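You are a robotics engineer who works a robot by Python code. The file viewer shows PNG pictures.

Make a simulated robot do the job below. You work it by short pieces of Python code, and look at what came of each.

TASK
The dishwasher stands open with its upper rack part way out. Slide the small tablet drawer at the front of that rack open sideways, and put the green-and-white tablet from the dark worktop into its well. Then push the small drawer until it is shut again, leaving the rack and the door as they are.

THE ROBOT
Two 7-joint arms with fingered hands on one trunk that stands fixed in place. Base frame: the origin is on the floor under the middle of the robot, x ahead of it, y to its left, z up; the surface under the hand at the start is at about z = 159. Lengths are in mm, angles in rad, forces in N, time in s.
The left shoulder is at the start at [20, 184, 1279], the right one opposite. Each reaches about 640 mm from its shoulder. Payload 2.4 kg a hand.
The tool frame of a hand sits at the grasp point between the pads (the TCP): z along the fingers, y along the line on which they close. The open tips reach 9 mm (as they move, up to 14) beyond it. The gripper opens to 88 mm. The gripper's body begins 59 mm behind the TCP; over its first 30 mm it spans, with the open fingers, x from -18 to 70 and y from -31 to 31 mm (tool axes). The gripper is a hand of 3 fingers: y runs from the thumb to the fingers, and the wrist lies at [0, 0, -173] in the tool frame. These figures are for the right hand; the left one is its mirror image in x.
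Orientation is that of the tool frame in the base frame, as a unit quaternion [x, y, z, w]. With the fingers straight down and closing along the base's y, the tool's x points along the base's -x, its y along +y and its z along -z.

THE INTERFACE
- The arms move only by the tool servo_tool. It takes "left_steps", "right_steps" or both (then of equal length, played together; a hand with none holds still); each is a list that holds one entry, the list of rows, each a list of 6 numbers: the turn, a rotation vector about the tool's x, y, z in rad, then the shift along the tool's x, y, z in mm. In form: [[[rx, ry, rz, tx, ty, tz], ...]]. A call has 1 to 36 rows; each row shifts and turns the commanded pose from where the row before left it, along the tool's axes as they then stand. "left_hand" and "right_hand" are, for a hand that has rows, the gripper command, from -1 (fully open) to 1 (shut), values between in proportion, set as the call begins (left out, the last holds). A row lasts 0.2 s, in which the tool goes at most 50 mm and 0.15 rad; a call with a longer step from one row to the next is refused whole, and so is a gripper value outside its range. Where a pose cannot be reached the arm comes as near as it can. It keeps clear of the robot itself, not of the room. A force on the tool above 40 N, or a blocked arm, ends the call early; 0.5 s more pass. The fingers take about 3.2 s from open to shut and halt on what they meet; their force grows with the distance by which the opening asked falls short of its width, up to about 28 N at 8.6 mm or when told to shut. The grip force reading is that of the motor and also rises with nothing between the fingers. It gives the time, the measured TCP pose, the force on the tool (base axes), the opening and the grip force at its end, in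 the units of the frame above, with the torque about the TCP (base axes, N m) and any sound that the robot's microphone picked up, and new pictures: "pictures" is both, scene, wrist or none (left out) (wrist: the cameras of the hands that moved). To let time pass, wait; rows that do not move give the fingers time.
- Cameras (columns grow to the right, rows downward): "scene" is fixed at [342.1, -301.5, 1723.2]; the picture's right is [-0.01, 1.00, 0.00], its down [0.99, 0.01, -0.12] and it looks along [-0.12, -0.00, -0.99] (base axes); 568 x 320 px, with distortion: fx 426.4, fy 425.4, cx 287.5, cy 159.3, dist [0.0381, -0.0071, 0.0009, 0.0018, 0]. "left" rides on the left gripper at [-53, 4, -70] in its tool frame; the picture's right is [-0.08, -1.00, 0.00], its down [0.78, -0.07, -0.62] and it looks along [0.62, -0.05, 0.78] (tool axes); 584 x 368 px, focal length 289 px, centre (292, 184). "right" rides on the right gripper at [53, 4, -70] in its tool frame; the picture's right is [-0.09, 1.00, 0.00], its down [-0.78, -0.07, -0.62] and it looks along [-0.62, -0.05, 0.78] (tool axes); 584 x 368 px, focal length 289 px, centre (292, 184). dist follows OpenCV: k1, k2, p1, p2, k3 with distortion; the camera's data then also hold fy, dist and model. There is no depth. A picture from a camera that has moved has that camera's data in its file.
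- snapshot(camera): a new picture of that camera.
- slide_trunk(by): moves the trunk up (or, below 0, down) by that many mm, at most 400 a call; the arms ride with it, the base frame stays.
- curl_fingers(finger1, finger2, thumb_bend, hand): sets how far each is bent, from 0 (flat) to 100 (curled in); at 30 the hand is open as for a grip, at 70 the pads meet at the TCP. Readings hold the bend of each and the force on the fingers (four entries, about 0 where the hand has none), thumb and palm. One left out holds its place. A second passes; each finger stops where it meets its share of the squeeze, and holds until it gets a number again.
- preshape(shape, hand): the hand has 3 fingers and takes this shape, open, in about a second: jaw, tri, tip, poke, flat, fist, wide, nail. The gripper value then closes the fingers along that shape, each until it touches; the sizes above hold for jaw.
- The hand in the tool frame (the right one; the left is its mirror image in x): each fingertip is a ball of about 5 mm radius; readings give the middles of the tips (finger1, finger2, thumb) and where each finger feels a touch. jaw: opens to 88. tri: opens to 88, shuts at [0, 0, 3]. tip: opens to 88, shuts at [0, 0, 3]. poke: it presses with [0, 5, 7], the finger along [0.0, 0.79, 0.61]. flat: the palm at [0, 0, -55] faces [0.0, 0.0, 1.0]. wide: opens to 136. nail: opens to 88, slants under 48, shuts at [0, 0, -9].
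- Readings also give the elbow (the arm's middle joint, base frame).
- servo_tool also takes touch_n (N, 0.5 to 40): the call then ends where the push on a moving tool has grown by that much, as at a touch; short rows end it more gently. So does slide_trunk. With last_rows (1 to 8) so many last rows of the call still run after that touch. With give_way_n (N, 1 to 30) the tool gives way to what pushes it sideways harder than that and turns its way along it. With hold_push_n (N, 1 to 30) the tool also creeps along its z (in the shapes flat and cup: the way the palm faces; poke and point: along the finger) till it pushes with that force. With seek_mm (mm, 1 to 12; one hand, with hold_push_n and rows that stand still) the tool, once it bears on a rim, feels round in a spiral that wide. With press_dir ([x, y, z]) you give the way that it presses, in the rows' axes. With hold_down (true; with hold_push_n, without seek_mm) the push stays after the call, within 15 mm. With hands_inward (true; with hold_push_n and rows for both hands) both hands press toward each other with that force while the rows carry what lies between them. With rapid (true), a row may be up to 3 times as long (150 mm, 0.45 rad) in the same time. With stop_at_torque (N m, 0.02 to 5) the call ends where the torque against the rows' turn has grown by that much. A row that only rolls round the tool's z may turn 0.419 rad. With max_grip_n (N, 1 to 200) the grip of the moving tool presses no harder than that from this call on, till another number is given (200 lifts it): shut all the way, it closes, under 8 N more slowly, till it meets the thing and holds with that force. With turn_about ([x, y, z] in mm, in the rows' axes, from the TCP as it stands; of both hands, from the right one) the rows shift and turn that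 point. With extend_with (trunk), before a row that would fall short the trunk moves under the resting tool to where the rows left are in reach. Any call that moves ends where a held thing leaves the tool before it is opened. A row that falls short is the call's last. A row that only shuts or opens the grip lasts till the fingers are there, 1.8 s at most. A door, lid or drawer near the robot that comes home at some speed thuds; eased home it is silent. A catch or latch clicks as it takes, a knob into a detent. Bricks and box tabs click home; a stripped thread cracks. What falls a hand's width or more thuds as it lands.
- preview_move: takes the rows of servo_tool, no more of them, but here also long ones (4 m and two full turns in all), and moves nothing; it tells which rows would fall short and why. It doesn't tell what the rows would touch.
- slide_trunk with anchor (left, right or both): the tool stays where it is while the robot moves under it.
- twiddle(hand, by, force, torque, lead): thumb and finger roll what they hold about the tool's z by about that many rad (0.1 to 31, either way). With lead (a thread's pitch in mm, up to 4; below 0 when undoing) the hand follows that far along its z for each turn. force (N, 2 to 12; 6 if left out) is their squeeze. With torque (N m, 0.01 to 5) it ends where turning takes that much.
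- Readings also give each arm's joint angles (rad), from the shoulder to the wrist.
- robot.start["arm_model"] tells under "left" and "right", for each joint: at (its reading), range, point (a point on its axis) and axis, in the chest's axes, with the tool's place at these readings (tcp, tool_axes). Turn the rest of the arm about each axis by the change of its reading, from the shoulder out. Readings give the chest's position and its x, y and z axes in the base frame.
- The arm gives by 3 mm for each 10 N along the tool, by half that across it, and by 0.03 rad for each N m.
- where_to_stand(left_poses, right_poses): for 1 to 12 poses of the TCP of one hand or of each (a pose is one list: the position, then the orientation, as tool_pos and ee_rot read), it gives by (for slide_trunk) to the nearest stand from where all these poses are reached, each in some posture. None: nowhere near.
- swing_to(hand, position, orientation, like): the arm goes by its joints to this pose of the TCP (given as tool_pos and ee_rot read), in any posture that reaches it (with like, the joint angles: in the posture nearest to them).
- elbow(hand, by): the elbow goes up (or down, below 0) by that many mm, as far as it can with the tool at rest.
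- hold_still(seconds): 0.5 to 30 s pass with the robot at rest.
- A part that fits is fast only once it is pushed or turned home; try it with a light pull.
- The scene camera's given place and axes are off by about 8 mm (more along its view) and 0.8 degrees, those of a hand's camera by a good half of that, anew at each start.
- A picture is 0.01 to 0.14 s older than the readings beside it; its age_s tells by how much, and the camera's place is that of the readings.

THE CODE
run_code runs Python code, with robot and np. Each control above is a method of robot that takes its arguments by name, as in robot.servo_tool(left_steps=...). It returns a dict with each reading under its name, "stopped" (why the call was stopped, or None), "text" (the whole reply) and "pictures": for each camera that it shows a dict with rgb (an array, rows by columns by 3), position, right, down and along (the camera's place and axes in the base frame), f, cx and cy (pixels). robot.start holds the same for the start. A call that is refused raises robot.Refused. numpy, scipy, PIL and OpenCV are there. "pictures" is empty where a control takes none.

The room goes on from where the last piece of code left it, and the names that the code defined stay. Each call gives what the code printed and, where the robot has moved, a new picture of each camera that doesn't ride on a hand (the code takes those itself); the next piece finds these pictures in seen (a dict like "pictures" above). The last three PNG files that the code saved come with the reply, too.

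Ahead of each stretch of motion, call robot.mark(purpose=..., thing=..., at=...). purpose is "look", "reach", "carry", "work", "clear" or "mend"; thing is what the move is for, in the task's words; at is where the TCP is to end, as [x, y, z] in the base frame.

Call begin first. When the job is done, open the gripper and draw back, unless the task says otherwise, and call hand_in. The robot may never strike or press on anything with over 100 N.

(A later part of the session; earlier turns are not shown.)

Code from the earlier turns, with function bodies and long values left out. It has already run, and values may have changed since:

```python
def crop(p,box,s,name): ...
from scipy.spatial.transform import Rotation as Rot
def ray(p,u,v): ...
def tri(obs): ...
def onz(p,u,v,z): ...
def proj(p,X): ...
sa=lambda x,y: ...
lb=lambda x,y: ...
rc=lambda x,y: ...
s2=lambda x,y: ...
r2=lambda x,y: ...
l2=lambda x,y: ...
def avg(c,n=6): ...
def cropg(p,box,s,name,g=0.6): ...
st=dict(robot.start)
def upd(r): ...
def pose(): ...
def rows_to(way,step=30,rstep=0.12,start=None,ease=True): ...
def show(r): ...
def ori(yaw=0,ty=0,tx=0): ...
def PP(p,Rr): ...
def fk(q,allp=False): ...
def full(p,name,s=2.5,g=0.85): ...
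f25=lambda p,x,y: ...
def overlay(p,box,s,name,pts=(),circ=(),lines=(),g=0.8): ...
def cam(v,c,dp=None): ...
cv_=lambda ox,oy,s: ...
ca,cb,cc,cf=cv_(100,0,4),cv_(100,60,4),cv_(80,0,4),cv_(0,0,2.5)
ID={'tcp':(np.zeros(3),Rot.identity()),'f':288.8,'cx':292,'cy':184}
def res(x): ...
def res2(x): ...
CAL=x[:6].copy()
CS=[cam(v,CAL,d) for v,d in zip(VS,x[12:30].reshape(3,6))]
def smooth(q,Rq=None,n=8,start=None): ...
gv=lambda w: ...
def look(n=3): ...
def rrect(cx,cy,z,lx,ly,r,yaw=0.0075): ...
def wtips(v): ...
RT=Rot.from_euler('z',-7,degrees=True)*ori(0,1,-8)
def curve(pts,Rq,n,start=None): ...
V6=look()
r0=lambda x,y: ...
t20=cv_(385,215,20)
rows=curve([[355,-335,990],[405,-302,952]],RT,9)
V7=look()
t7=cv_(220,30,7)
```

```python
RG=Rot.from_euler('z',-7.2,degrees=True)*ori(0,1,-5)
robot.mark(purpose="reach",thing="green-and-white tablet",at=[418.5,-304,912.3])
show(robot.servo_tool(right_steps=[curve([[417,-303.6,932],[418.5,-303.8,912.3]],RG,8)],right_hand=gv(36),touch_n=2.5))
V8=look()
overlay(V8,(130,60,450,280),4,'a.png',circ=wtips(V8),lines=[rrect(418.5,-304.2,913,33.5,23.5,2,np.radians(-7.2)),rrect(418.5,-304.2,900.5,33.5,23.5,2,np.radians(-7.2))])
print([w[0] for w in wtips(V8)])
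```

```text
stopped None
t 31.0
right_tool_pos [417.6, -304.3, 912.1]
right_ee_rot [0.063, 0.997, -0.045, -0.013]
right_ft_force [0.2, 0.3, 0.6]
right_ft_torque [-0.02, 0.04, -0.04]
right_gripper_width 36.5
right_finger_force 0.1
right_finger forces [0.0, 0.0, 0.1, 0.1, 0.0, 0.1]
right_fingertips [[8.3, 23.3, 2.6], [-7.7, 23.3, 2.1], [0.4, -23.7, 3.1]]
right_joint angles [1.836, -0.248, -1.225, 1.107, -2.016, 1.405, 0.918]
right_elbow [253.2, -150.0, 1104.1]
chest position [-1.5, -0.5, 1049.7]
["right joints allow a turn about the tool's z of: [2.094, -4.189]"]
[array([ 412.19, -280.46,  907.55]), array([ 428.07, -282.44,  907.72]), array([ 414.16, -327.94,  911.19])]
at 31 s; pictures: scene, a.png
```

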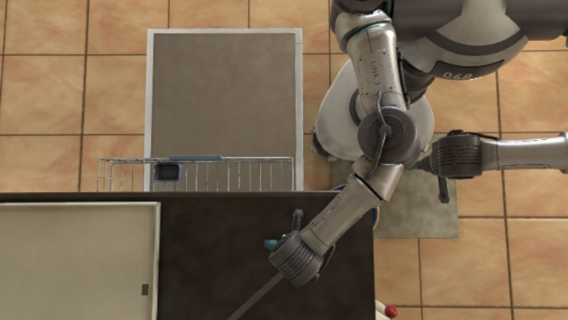

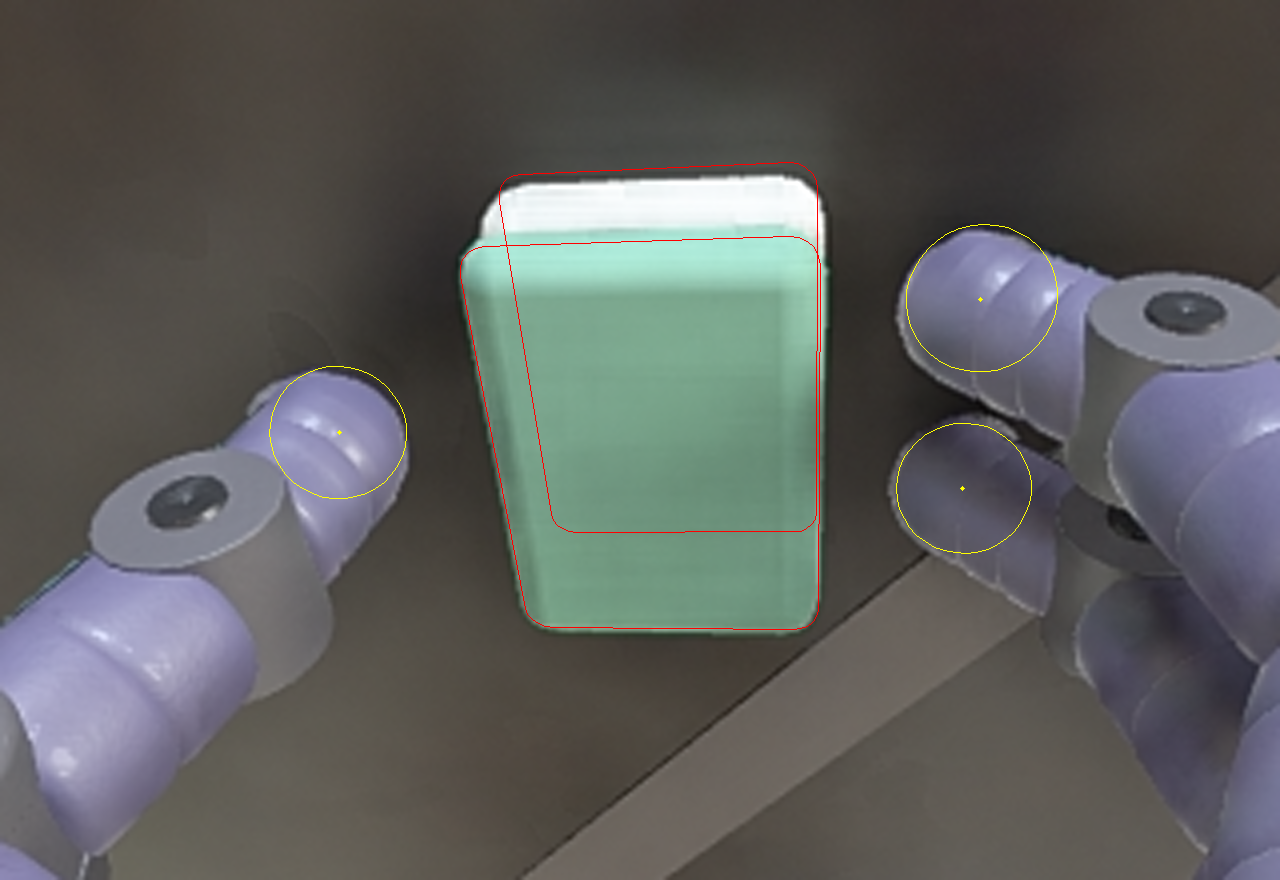

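```python
show(robot.servo_tool(right_steps=[[[0,0,0,0,0,0]]],right_hand=1,max_grip_n=8))
V9=look()
overlay(V9,(130,60,450,280),4,'a.png',circ=wtips(V9),lines=[rrect(418.5,-304.2,913,33.5,23.5,2,np.radians(-7.2)),rrect(418.5,-304.2,900.5,33.5,23.5,2,np.radians(-7.2))])
```

```text
stopped None
t 32.5
right_tool_pos [417.5, -304.3, 912.3]
right_ee_rot [0.063, 0.997, -0.045, -0.013]
right_ft_force [0.1, -0.3, 1.2]
right_ft_torque [-0.01, -0.01, -0.01]
right_gripper_width 21.3
right_finger_force 7.4
right_finger forces [3.7, 3.5, 0.0, 0.1, 7.2, 0.0]
right_fingertips [[7.5, 15.9, 2.7], [-8.4, 16.7, 3.4], [0.3, -14.4, 2.1]]
right_joint angles [1.836, -0.248, -1.225, 1.107, -2.016, 1.407, 0.916]
right_elbow [253.2, -150.0, 1104.1]
chest position [-1.5, -0.5, 1049.7]
['right_mean force: [-0.01, 0.06, 0.01]', 'right_touch: [[8.3, 12.7, 3.5], [-8.4, 12.6, 4.4], [0.2, -11.0, 1.8]]', "right joints allow a turn about the tool's z of: [2.094, -4.189]"]
at 33 s; pictures: scene, a.png
```

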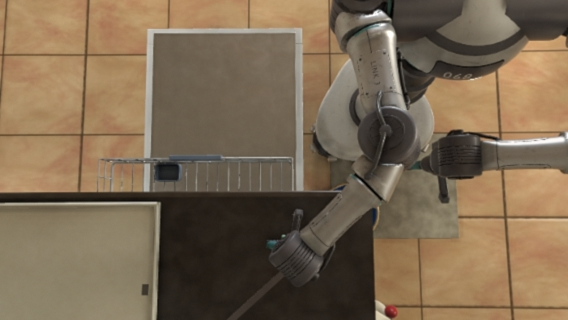

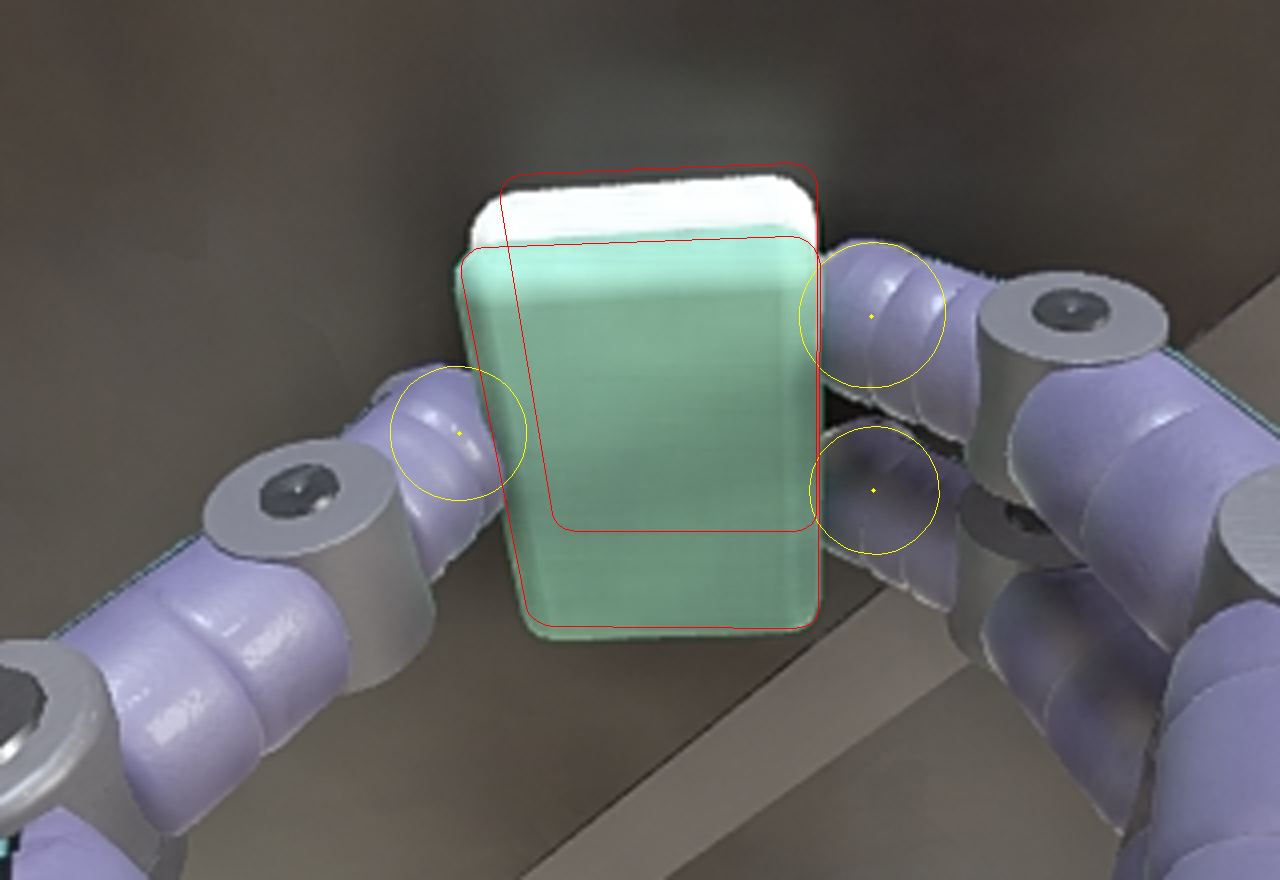

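```python
robot.mark(purpose="carry",thing="green-and-white tablet",at=[247,-641,566])
rows=curve([[420,-303,985],[320,-390,985],[234,-505,955]],ori(0,1,-14),14)
pv=robot.preview_move(right_steps=[rows])['text']; print(pv)
assert pv.startswith('every')
show(robot.servo_tool(right_steps=[rows]))
V10=look()
overlay(V10,(0,0,584,368),2.5,'a.png',circ=wtips(V10),lines=[rrect(247,-637.5,561,48,65,8)])
print(st['trunk travel left (down, up)'])
```

```text
every row is in reach
right fingertips at the last pose, as now bent (base frame): [[227.0, -490.0, 948.0], [243.0, -490.0, 948.0], [235.0, -520.0, 956.0]]
stopped None
t 36.4
right_tool_pos [234.1, -503.8, 955.5]
right_ee_rot [0.0, 0.993, -0.121, -0.01]
right_ft_force [-0.7, 0.1, 0.1]
right_ft_torque [-0.04, 0.02, -0.01]
right_gripper_width 21.4
right_finger_force 7.8
right_finger forces [3.5, 4.0, 0.1, 0.1, 7.5, 0.0]
right_fingertips [[7.5, 15.9, 2.7], [-8.4, 16.7, 3.4], [0.3, -14.4, 2.1]]
right_joint angles [2.091, 0.143, -1.391, 1.576, -2.112, 1.1, -0.033]
right_elbow [226.9, -243.4, 1163.0]
chest position [-1.6, -0.6, 1049.7]
['right_touch: [[8.1, 11.9, 3.3], [-8.6, 12.1, 3.2], [-0.4, -12.4, 1.1]]', "right joints allow a turn about the tool's z of: [3.142, -3.316]"]
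[-263.0, 567.0]
at 36 s; pictures: scene, a.png
```

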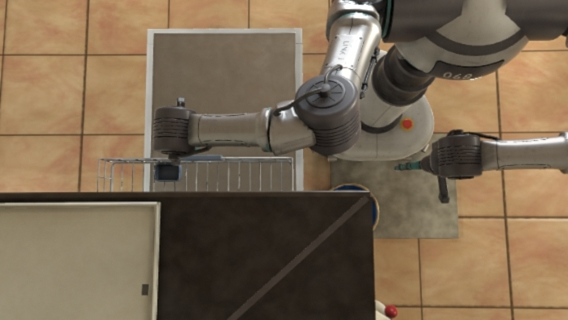

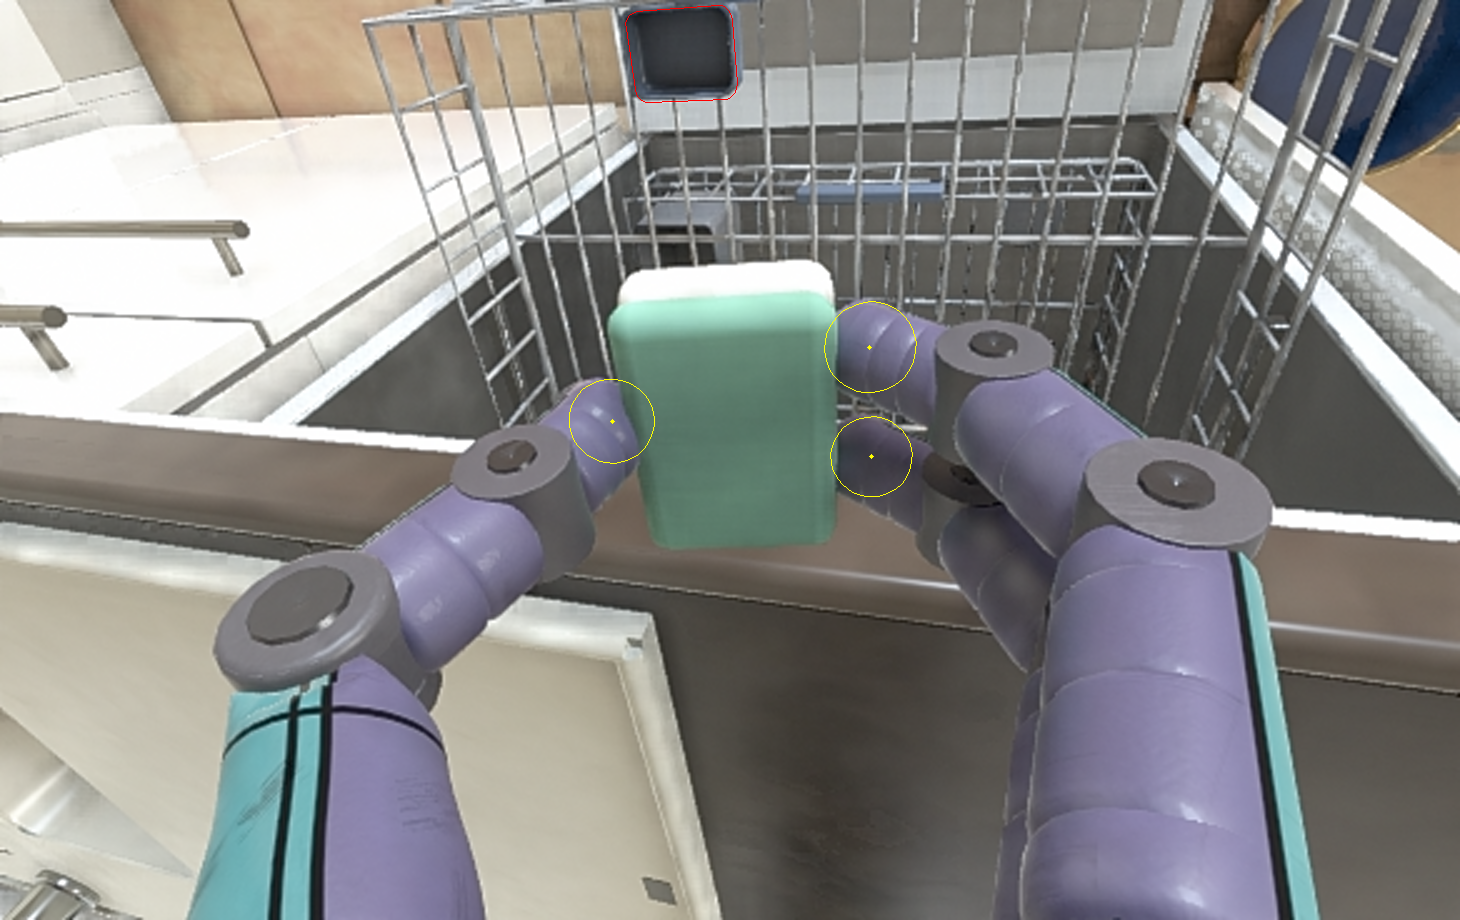

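```python
r=robot.slide_trunk(by=-258); show(r); assert r['stopped'] is None
RP=ori(0,1.5,-22)
rows=curve([[248,-610,670],[246.3,-636,590]],RP,10)
pv=robot.preview_move(right_steps=[rows+rows_to([([246.3,-642,564],RP)],step=8,start=(np.array([246.3,-636,590]),RP))])['text']; print(pv)
assert pv.startswith('every')
show(robot.servo_tool(right_steps=[rows]))
V11=look()
p9,R9=V9['tcp']
TT=[R9.inv().apply(rrect(418.7,-304.4,z,34,24,2,np.radians(-7.0))-p9) for z in (914,901)]
def tabw(v): return [v['tcp'][0]+v['tcp'][1].apply(t) for t in TT]
overlay(V11,(0,0,584,368),2.5,'a.png',circ=wtips(V11),lines=[rrect(247,-637.5,561,48,65,8)]+tabw(V11))
```

```text
stopped None
t 40.3
right_tool_pos [235.3, -505.2, 697.5]
right_ee_rot [0.001, 0.993, -0.121, -0.009]
right_ft_force [0.8, 0.4, -0.3]
right_ft_torque [0.01, -0.01, 0.01]
right_gripper_width 20.7
right_finger_force 7.9
right_finger forces [3.5, 3.8, 0.0, 0.0, 7.3, 0.0]
right_fingertips [[7.3, 15.4, 4.1], [-7.5, 15.0, 2.8], [-0.3, -15.6, 2.9]]
right_joint angles [2.098, 0.145, -1.381, 1.576, -2.122, 1.087, -0.028]
right_elbow [225.5, -242.7, 902.5]
chest position [-0.2, -0.8, 791.9]
['right_touch: [[8.1, 12.1, 3.5], [-7.5, 12.7, 2.1], [0.4, -11.7, 1.9]]']
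every row is in reach
right fingertips at the last pose, as now bent (base frame): [[238.0, -629.0, 554.0], [254.0, -629.0, 555.0], [246.0, -657.0, 566.0]]
stopped None
t 42.6
right_tool_pos [245.7, -635.9, 588.8]
right_ee_rot [0.003, 0.981, -0.192, -0.011]
right_ft_force [-0.2, 0.7, -0.3]
right_ft_torque [-0.03, -0.01, 0.0]
right_gripper_width 20.6
right_finger_force 8.2
right_finger forces [3.9, 3.3, 0.1, 0.0, 7.1, 0.1]
right_fingertips [[7.6, 14.8, 3.8], [-7.9, 15.3, 3.0], [-0.3, -15.6, 2.9]]
right_joint angles [1.614, 0.731, -1.204, 0.682, -2.023, 0.981, 0.253]
right_elbow [183.5, -362.3, 787.3]
chest position [-0.2, -0.7, 791.8]
['right_touch: [[8.0, 11.7, 4.1], [-7.7, 12.0, 3.6], [-0.7, -12.6, 2.1]]', "right joints allow a turn about the tool's z of: [2.793, -3.491]"]
at 43 s; pictures: scene, a.png
```

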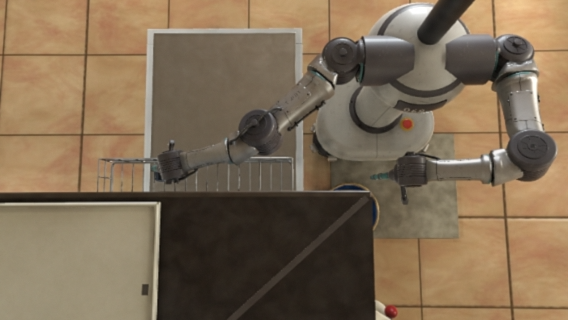

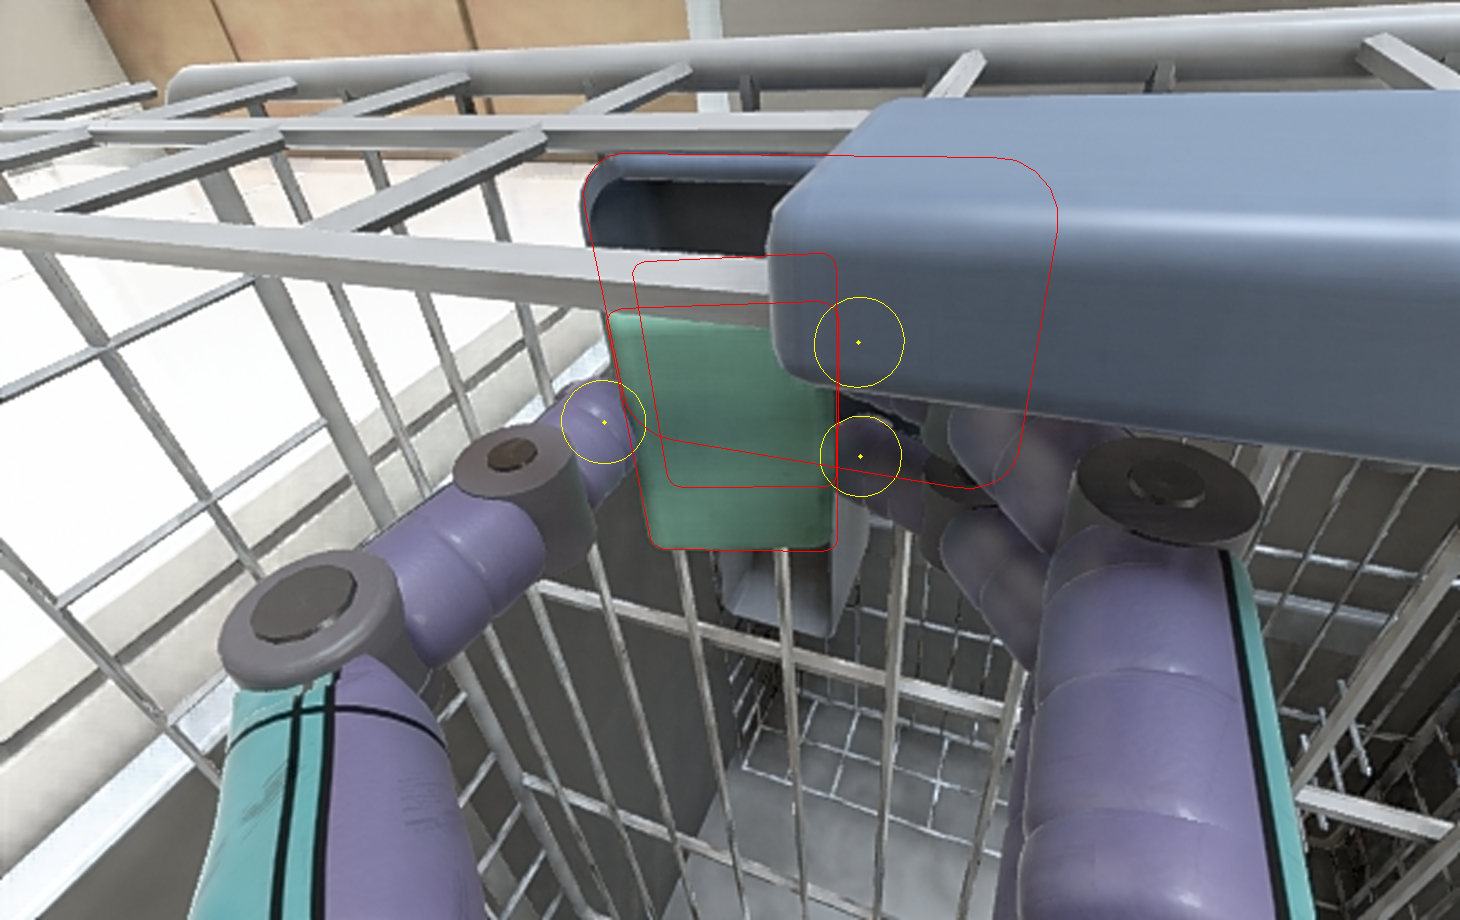

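```python
print('near inner',onz(V11,*cf(700,181),561),'-y outer',onz(V11,*cf(583,230),561))
for t in tabw(V11): print(t.min(0),t.max(0))
ci=cam(ID,CAL)
def onx(uv,xx):
    o,d=ray(ci,*uv); return o+d*(xx-o[0])/d[0]
FJ=[np.array([8,15.5,3.3]),onx(cf(994,349),14.5),onx(cf(1178,492),15.5)]
TJ=[np.array([0,-15.5,2.7]),onx(cf(510,462),6.5),onx(cf(303,620),7.5)]
print(FJ,TJ)
def clr(p,Rr,J,pt,dy):
    best=1e9
    for a,b,ra,rb in ((J[0],J[1],5,6.3),(J[1],J[2],6.3,7.5)):
        for t in np.linspace(0,1,20):
            w=p+Rr.apply(a+(b-a)*t+[0,dy,0]); best=min(best,np.hypot(w[1]-pt[0],w[2]-pt[1])-(ra+(rb-ra)*t))
    return round(best,1)
for yy in (-642,-645,-648):
  for zz in (566,563,560):
    p=np.array([246.5,yy,zz]); tb=p+RP.apply(TT[1]); w=p+RP.apply([0,0,-173])
    print(yy,zz,'finger',clr(p,RP,FJ,(-608,561),0),clr(p,RP,FJ,(-608,561),4),'thumb',clr(p,RP,TJ,(-667.5,561),0),clr(p,RP,TJ,(-667.5,561),-4),'tab',tb[:,1].min().round(1),tb[:,2].min().round(1),tb[:,2].max().round(1),'reach',np.linalg.norm(w-[20.5,-184.7,791.8]).round(1))
```

```text
near inner [ 226.55 -650.54  561.  ] -y outer [ 234.34 -671.15  561.  ]
[ 229.89 -646.85  586.88] [ 263.92 -623.87  593.94]
[ 229.87 -650.63  574.44] [ 263.89 -627.65  581.5 ]
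[array([ 8. , 15.5,  3.3]), array([ 14.5 ,  24.66, -11.56]), array([ 15.5 ,  30.29, -32.95])] [array([  0. , -15.5,   2.7]), array([  6.5 , -21.13, -13.23]), array([  7.5 , -31.83, -33.03])]
-642 566 finger 3.2 -0.2 thumb 8.1 6.7 tab -656.7 551.6 558.7 reach 459.9
-642 563 finger 1.3 -2.5 thumb 6.4 4.3 tab -656.7 548.6 555.7 reach 460.3
-642 560 finger -0.6 -4.5 thumb 5.4 2.5 tab -656.7 545.6 552.7 reach 460.8
-645 566 finger 5.5 1.7 thumb 5.9 5.4 tab -659.7 551.6 558.7 reach 462.4
-645 563 finger 3.6 -0.2 thumb 3.9 2.6 tab -659.7 548.6 555.7 reach 462.9
-645 560 finger 1.7 -2.1 thumb 2.5 0.1 tab -659.7 545.6 552.7 reach 463.3
-648 566 finger 7.8 4.0 thumb 4.3 4.8 tab -662.7 551.6 558.7 reach 465.0
-648 563 finger 5.9 2.1 thumb 1.7 1.8 tab -662.7 548.6 555.7 reach 465.4
-648 560 finger 4.0 0.2 thumb -0.3 -1.2 tab -662.7 545.6 552.7 reach 465.9
at 43 s; pictures: none, as the robot has not moved
```

```python
rows=smooth([246.5,-645.3,564],ori(0,1.5,-22.8),7)
pv=robot.preview_move(right_steps=[rows])['text']; print(pv)
assert pv.startswith('every')
show(robot.servo_tool(right_steps=[rows],touch_n=2))
V12=look()
overlay(V12,(0,0,584,368),2.5,'a.png',circ=wtips(V12),lines=[rrect(247.4,-638,561,48,65,8)]+tabw(V12))
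for t in tabw(V12): print(t.min(0),t.max(0))
sc=avg('scene',3); cropg(sc,(130,140,210,200),14,'b.png',0.6)
```

```text
every row is in reach
right fingertips at the last pose, as now bent (base frame): [[238.0, -633.0, 556.0], [254.0, -632.0, 556.0], [246.0, -660.0, 568.0]]
stopped None
t 44.4
right_tool_pos [247.4, -644.6, 564.6]
right_ee_rot [0.002, 0.98, -0.197, -0.016]
right_ft_force [-0.3, 0.6, -0.1]
right_ft_torque [-0.01, -0.02, -0.01]
right_gripper_width 20.6
right_finger_force 7.9
right_finger forces [4.0, 3.3, 0.0, 0.0, 7.1, 0.1]
right_fingertips [[7.6, 14.8, 3.8], [-7.9, 15.3, 3.0], [-0.3, -15.6, 2.9]]
right_joint angles [1.426, 0.864, -1.155, 0.363, -2.016, 1.019, 0.424]
right_elbow [153.8, -381.4, 762.2]
chest position [-0.3, -0.8, 791.8]
['right_touch: [[7.9, 11.4, 3.8], [-7.9, 13.0, 3.3], [-0.4, -12.0, 2.1]]', "right joints allow a turn about the tool's z of: [2.618, -3.491]"]
[ 231.58 -655.5   562.39] [ 265.67 -632.59  569.99]
[ 231.42 -659.4   550.  ] [ 265.51 -636.5   557.59]
at 44 s; pictures: scene, a.png, b.png
```

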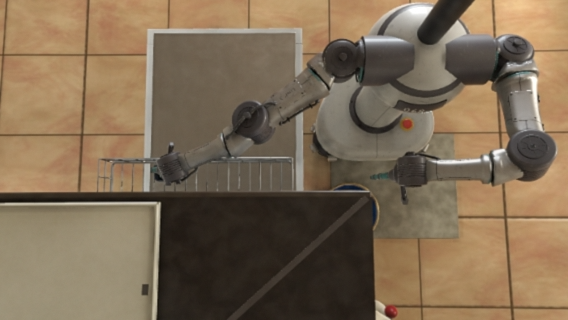

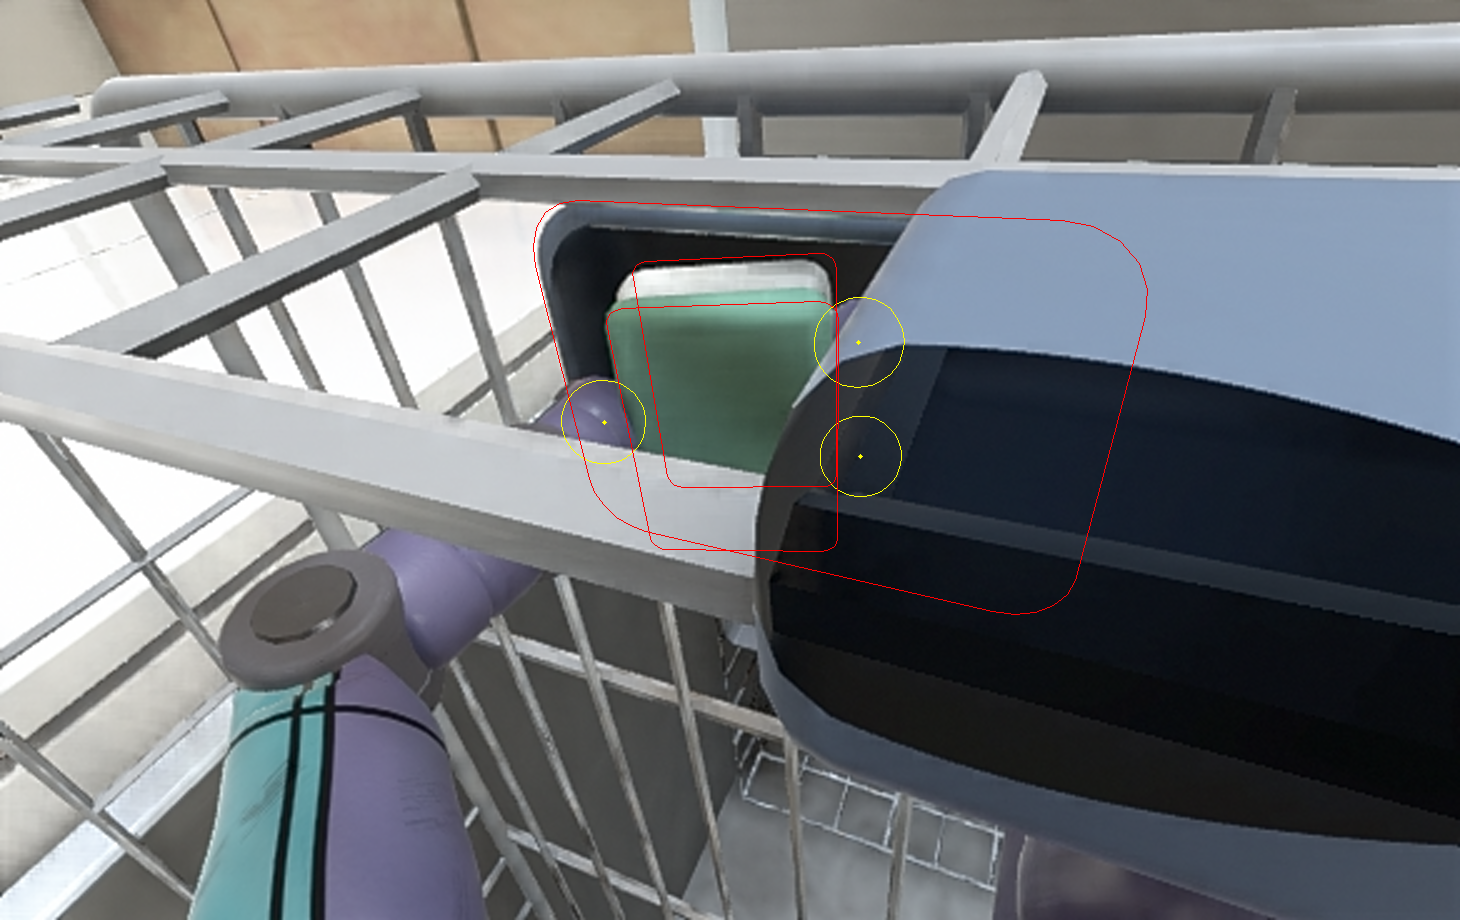

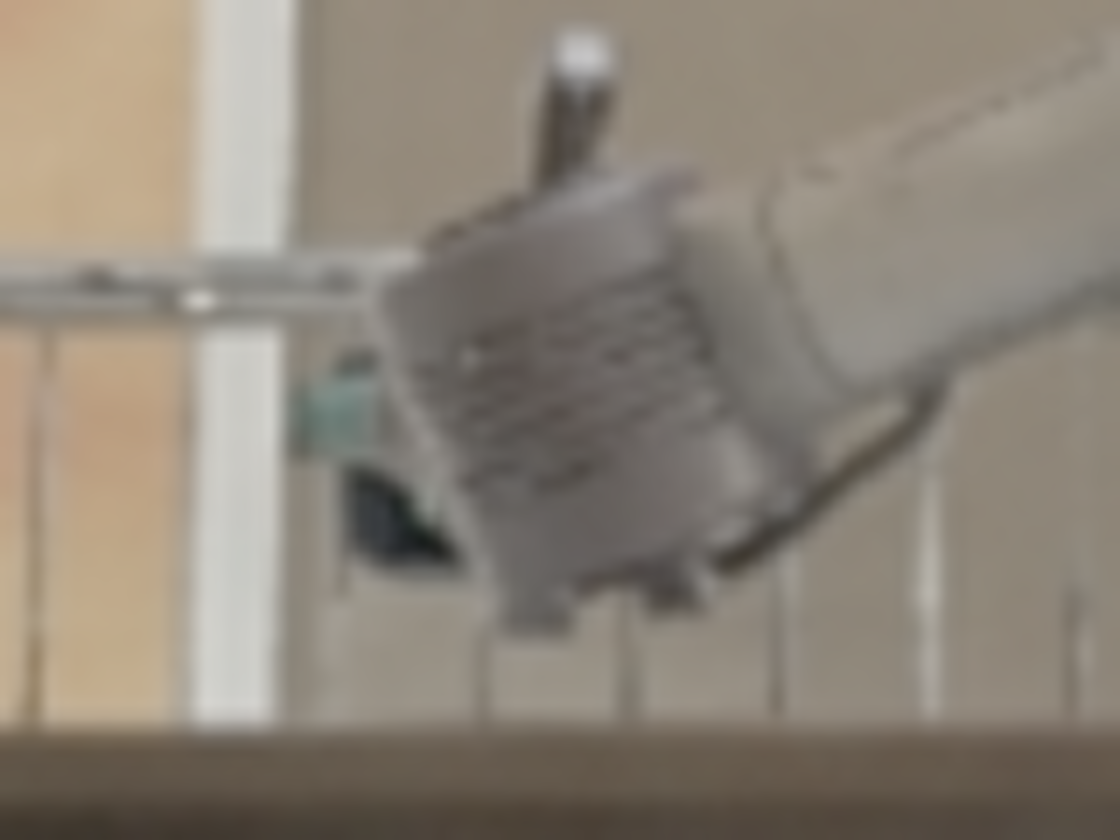

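```python
robot.mark(purpose="clear",thing="green-and-white tablet",at=[247,-645,565])
show(robot.servo_tool(right_steps=[[[0,0,0,0,0,0]]],right_hand=gv(28.5)))
V13=look()
overlay(V13,(130,40,450,260),4,'a.png',circ=wtips(V13),lines=[rrect(247.4,-638,561,48,65,8)],g=0.65)
```

```text
stopped None
t 45.5
right_tool_pos [247.5, -644.6, 564.7]
right_ee_rot [0.002, 0.98, -0.197, -0.016]
right_ft_force [-0.5, 0.6, 0.1]
right_ft_torque [-0.03, -0.03, 0.01]
right_gripper_width 28.1
right_finger_force 0.0
right_finger forces [0.1, 0.1, 0.1, 0.0, 0.0, 0.0]
right_fingertips [[7.7, 20.0, 3.5], [-8.1, 18.9, 2.6], [0.6, -19.6, 3.0]]
right_joint angles [1.426, 0.864, -1.155, 0.363, -2.016, 1.019, 0.424]
right_elbow [153.8, -381.4, 762.2]
chest position [-0.2, -0.8, 791.8]
['right_mean force: [0.23, -0.09, -0.35]', "right joints allow a turn about the tool's z of: [2.618, -3.491]"]
at 46 s; pictures: scene, a.png
```

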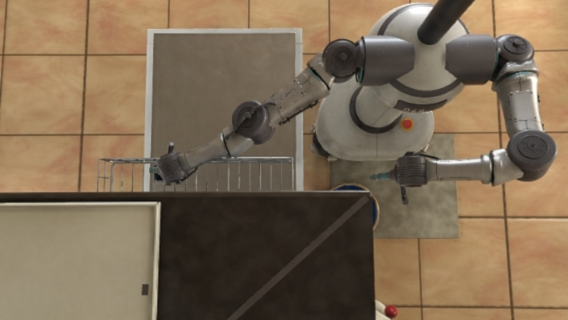

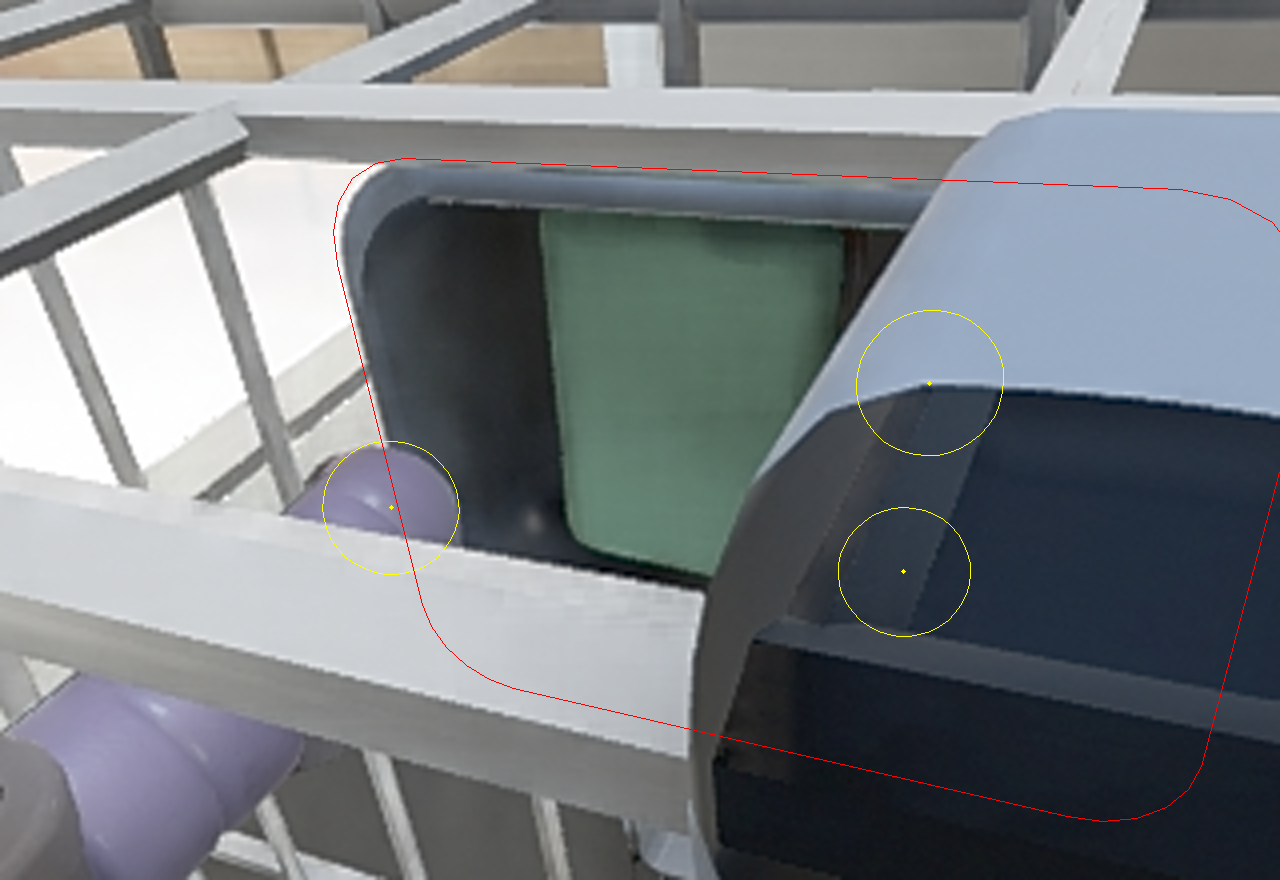

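```python
c4=cv_(130,40,4)
for z in (553,556,559): print(z,[onz(V13,*c4(*xy),z) for xy in [(543,260),(565,500),(843,280),(650,562)]])
robot.mark(purpose="work",thing="small tablet drawer",at=[248,-550,562])
RC=ori(0,2.5,-15)
rows=rows_to([([248,-622,562],RC),([248,-562,562],RC)],step=4.8,rstep=0.03)+rows_to([([248,-545,562],RC)],step=2,start=(np.array([248,-562,562.]),RC))
pv=robot.preview_move(right_steps=[rows])['text']; print(len(rows),pv)
assert pv.startswith('every')
show(robot.servo_tool(right_steps=[rows],touch_n=6))
V14=look()
overlay(V14,(0,0,584,368),2.5,'a.png',circ=wtips(V14),lines=[rrect(247,-548.5,561,48,65,8)])
sc=avg('scene',3); cropg(sc,(160,140,240,200),14,'b.png',0.6)
print([w[0] for w in wtips(V14)])
```

```text
553 [array([ 233.39, -657.53,  553.  ]), array([ 255.32, -658.66,  553.  ]), array([ 233.04, -633.95,  553.  ]), array([ 260.42, -650.91,  553.  ])]
556 [array([ 232.13, -655.76,  556.  ]), array([ 253.18, -656.84,  556.  ]), array([ 231.79, -633.13,  556.  ]), array([ 258.08, -649.41,  556.  ])]
559 [array([ 230.87, -653.99,  559.  ]), array([ 251.04, -655.03,  559.  ]), array([ 230.55, -632.3 ,  559.  ]), array([ 255.73, -647.91,  559.  ])]
27 every row is in reach
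right fingertips at the last pose, as now bent (base frame): [[239.0, -527.0, 554.0], [255.0, -528.0, 554.0], [247.0, -565.0, 565.0]]
stopped stopped in row 10 (right hand): the force on the tool changed by as much as was asked; the commanded pose now lies on the row's line, as far along as the tool got
t 48.0
right_tool_pos [247.6, -609.4, 561.9]
right_ee_rot [0.004, 0.991, -0.129, -0.019]
right_ft_force [0.2, -0.8, 1.3]
right_ft_torque [0.08, -0.03, -0.01]
right_gripper_width 31.6
right_finger_force 0.1
right_finger forces [0.1, 1.8, 0.0, 0.0, 0.1, 0.0]
right_fingertips [[7.6, 22.0, 2.8], [-7.9, 23.5, 3.2], [0.6, -19.6, 3.0]]
right_joint angles [1.553, 0.724, -1.152, 0.663, -1.997, 1.073, 0.271]
right_elbow [182.4, -361.4, 776.9]
chest position [-0.3, -0.7, 791.8]
['right_touch: [-, [-7.1, 32.3, -0.9], -]', "right joints allow a turn about the tool's z of: [2.793, -3.491]", "stopped in row 10 (right hand): the force on the tool changed by as much as was asked; the commanded pose now lies on the row's line, as far along as the tool got"]
[array([ 239.96, -588.75,  553.84]), array([ 255.44, -587.6 ,  552.5 ]), array([ 246.82, -629.11,  564.04])]
at 48 s; pictures: scene, a.png, b.png
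```

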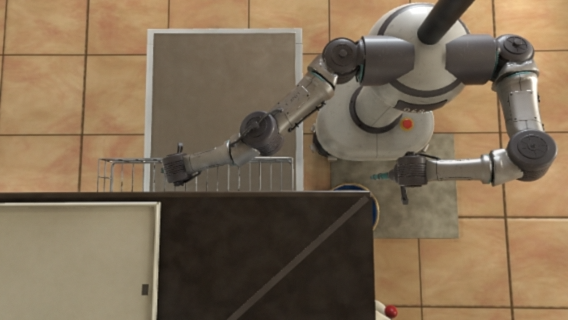

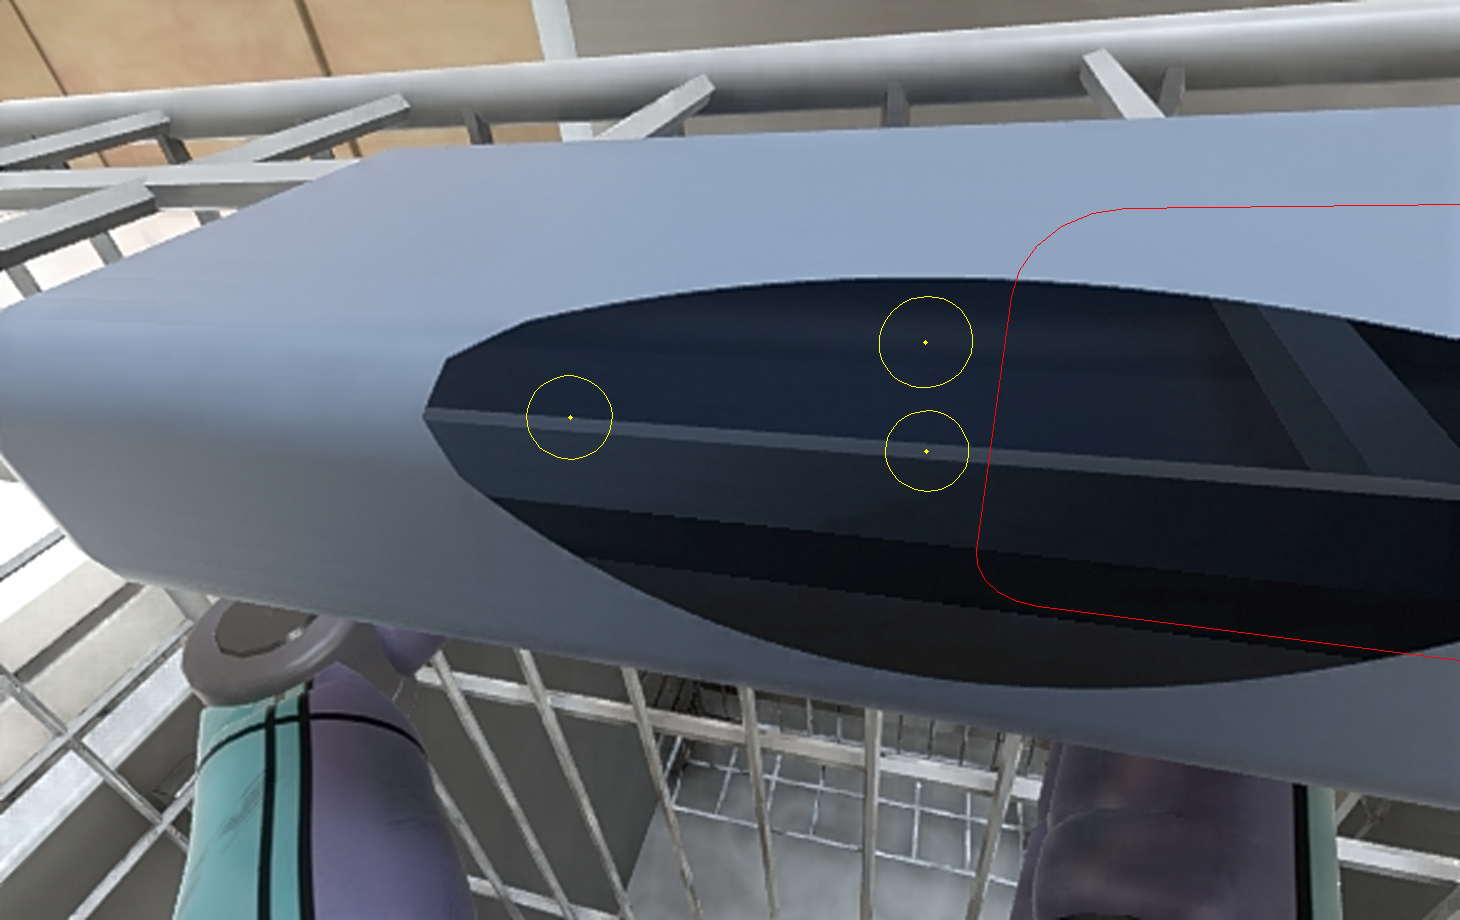

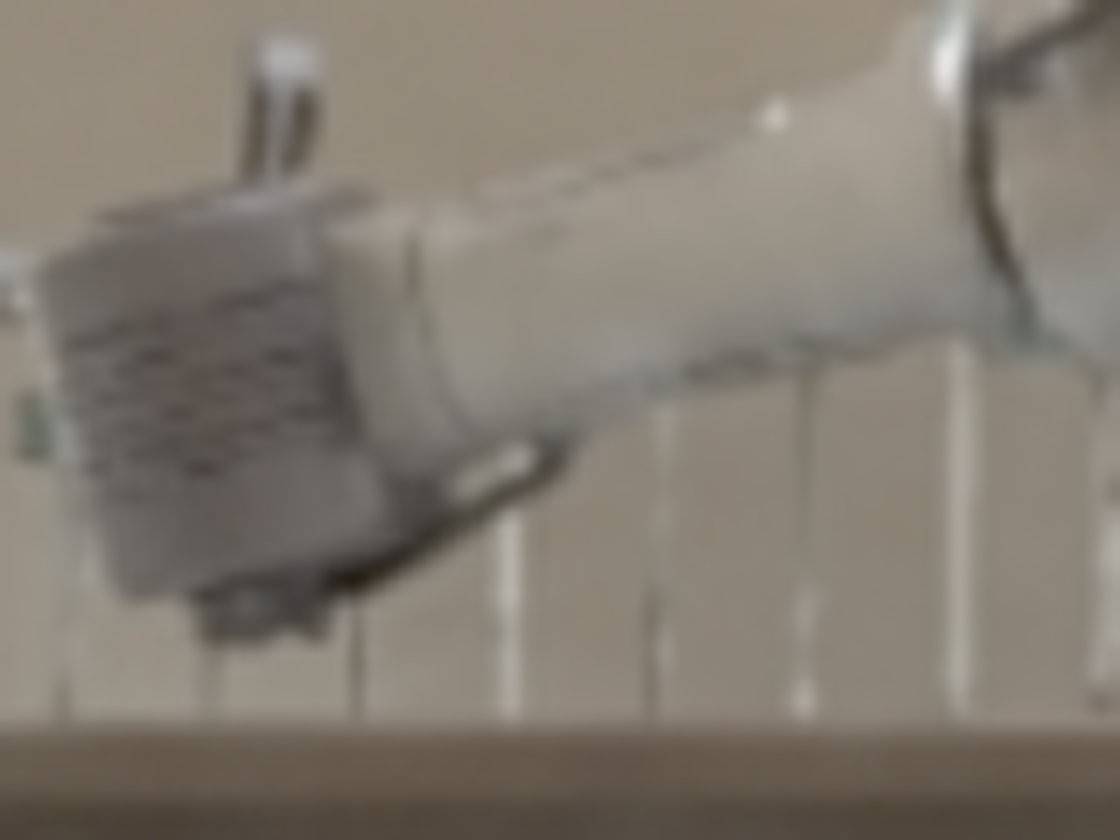

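```python
rows=rows_to([([248,-601,560.5],RC),([248,-560,560.5],RC)],step=4.2,rstep=0.03)+rows_to([([248,-544,560.5],RC)],step=2,start=(np.array([248,-560,560.5]),RC))
show(robot.servo_tool(right_steps=[rows],touch_n=6))
V14=look()
sc=avg('scene',3); cropg(sc,(160,140,240,200),14,'b.png',0.6)
print([w[0] for w in wtips(V14)])
```

```text
stopped stopped in row 11 (right hand): the force on the tool changed by as much as was asked; the commanded pose now lies on the row's line, as far along as the tool got
t 50.7
right_tool_pos [247.2, -575.8, 561.7]
right_ee_rot [0.004, 0.991, -0.128, -0.021]
right_ft_force [-0.5, 0.1, 1.8]
right_ft_torque [0.07, -0.04, 0.01]
right_gripper_width 30.0
right_finger_force 0.1
right_finger forces [0.0, 2.4, 0.0, 0.1, 0.0, 0.0]
right_fingertips [[7.9, 21.2, 4.0], [-8.3, 23.3, 3.7], [0.6, -19.6, 3.0]]
right_joint angles [1.656, 0.524, -1.154, 1.045, -1.958, 0.965, 0.117]
right_elbow [213.8, -323.2, 796.4]
chest position [-0.3, -0.6, 791.8]
['right_touch: [-, [-8.0, 34.2, -2.1], -]', "right joints allow a turn about the tool's z of: [2.793, -3.491]", "stopped in row 11 (right hand): the force on the tool changed by as much as was asked; the commanded pose now lies on the row's line, as far along as the tool got"]
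[array([ 239.19, -556.21,  552.77]), array([ 255.39, -554.31,  551.87]), array([ 246.42, -595.51,  563.81])]
at 51 s; pictures: scene, b.png
```

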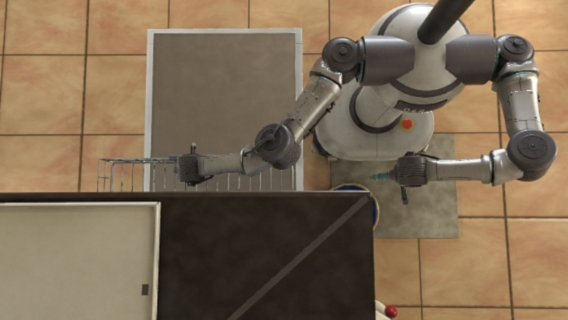

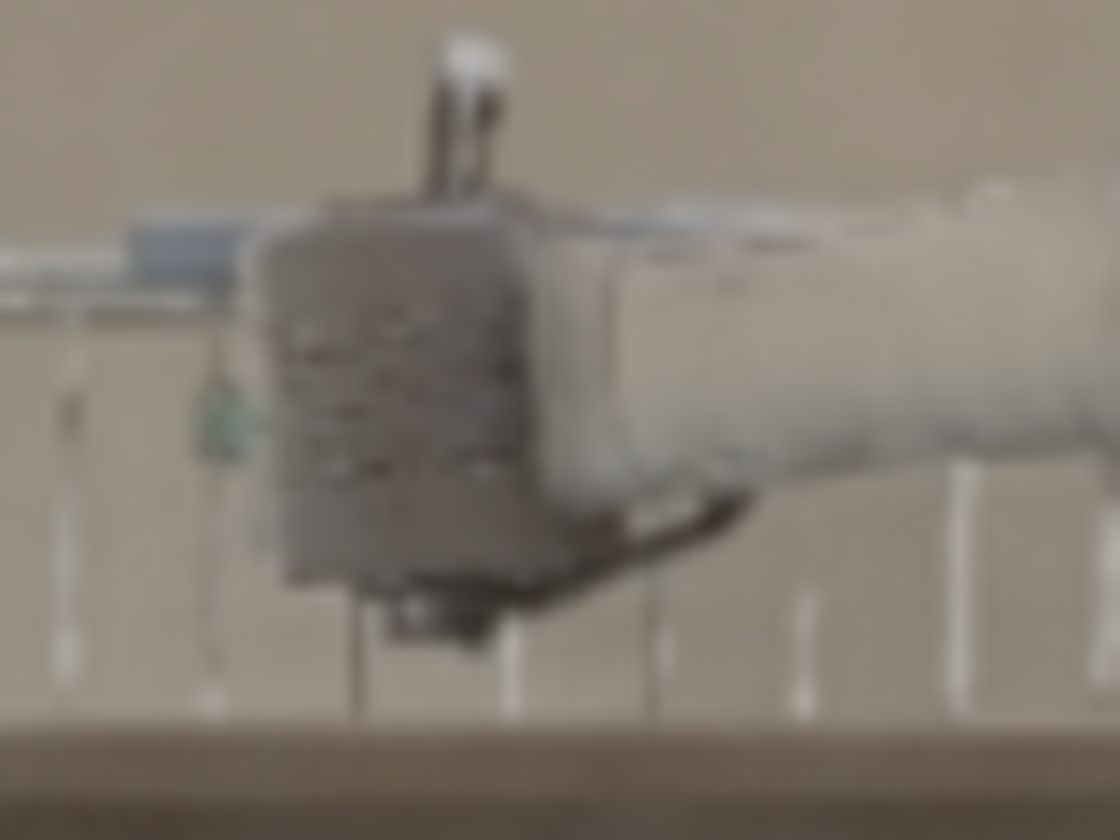

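```python
RC2=ori(0,2.5,-11)
rows=rows_to([([247.5,-560,560.3],RC2)],step=3.2,rstep=0.03)+rows_to([([247.5,-543,560.3],RC2)],step=2,start=(np.array([247.5,-560,560.3]),RC2))
show(robot.servo_tool(right_steps=[rows],touch_n=8))
V14=look()
sc=avg('scene',3); cropg(sc,(160,140,240,200),14,'b.png',0.6)
print([w[0] for w in wtips(V14)])
```

```text
stopped None
t 54.0
right_tool_pos [247.9, -544.7, 560.5]
right_ee_rot [0.002, 0.995, -0.099, -0.022]
right_ft_force [0.5, -6.9, 4.6]
right_ft_torque [0.07, 0.0, -0.03]
right_gripper_width 27.0
right_finger_force 0.0
right_finger forces [2.7, 5.0, 0.0, 0.0, 0.1, 0.0]
right_fingertips [[8.0, 17.0, 3.0], [-7.3, 16.9, 2.8], [0.6, -19.6, 3.0]]
right_joint angles [1.716, 0.424, -1.134, 1.227, -1.944, 0.962, 0.047]
right_elbow [227.1, -305.6, 811.0]
chest position [-0.3, -0.8, 791.8]
['right_touch: [[6.8, 27.7, 0.1], [-8.1, 27.1, 0.7], -]', "right joints allow a turn about the tool's z of: [2.967, -3.491]"]
[array([ 239.77, -528.56,  554.56]), array([ 255.06, -528.74,  554.11]), array([ 247.18, -564.5 ,  561.45])]
at 54 s; pictures: scene, b.png
```

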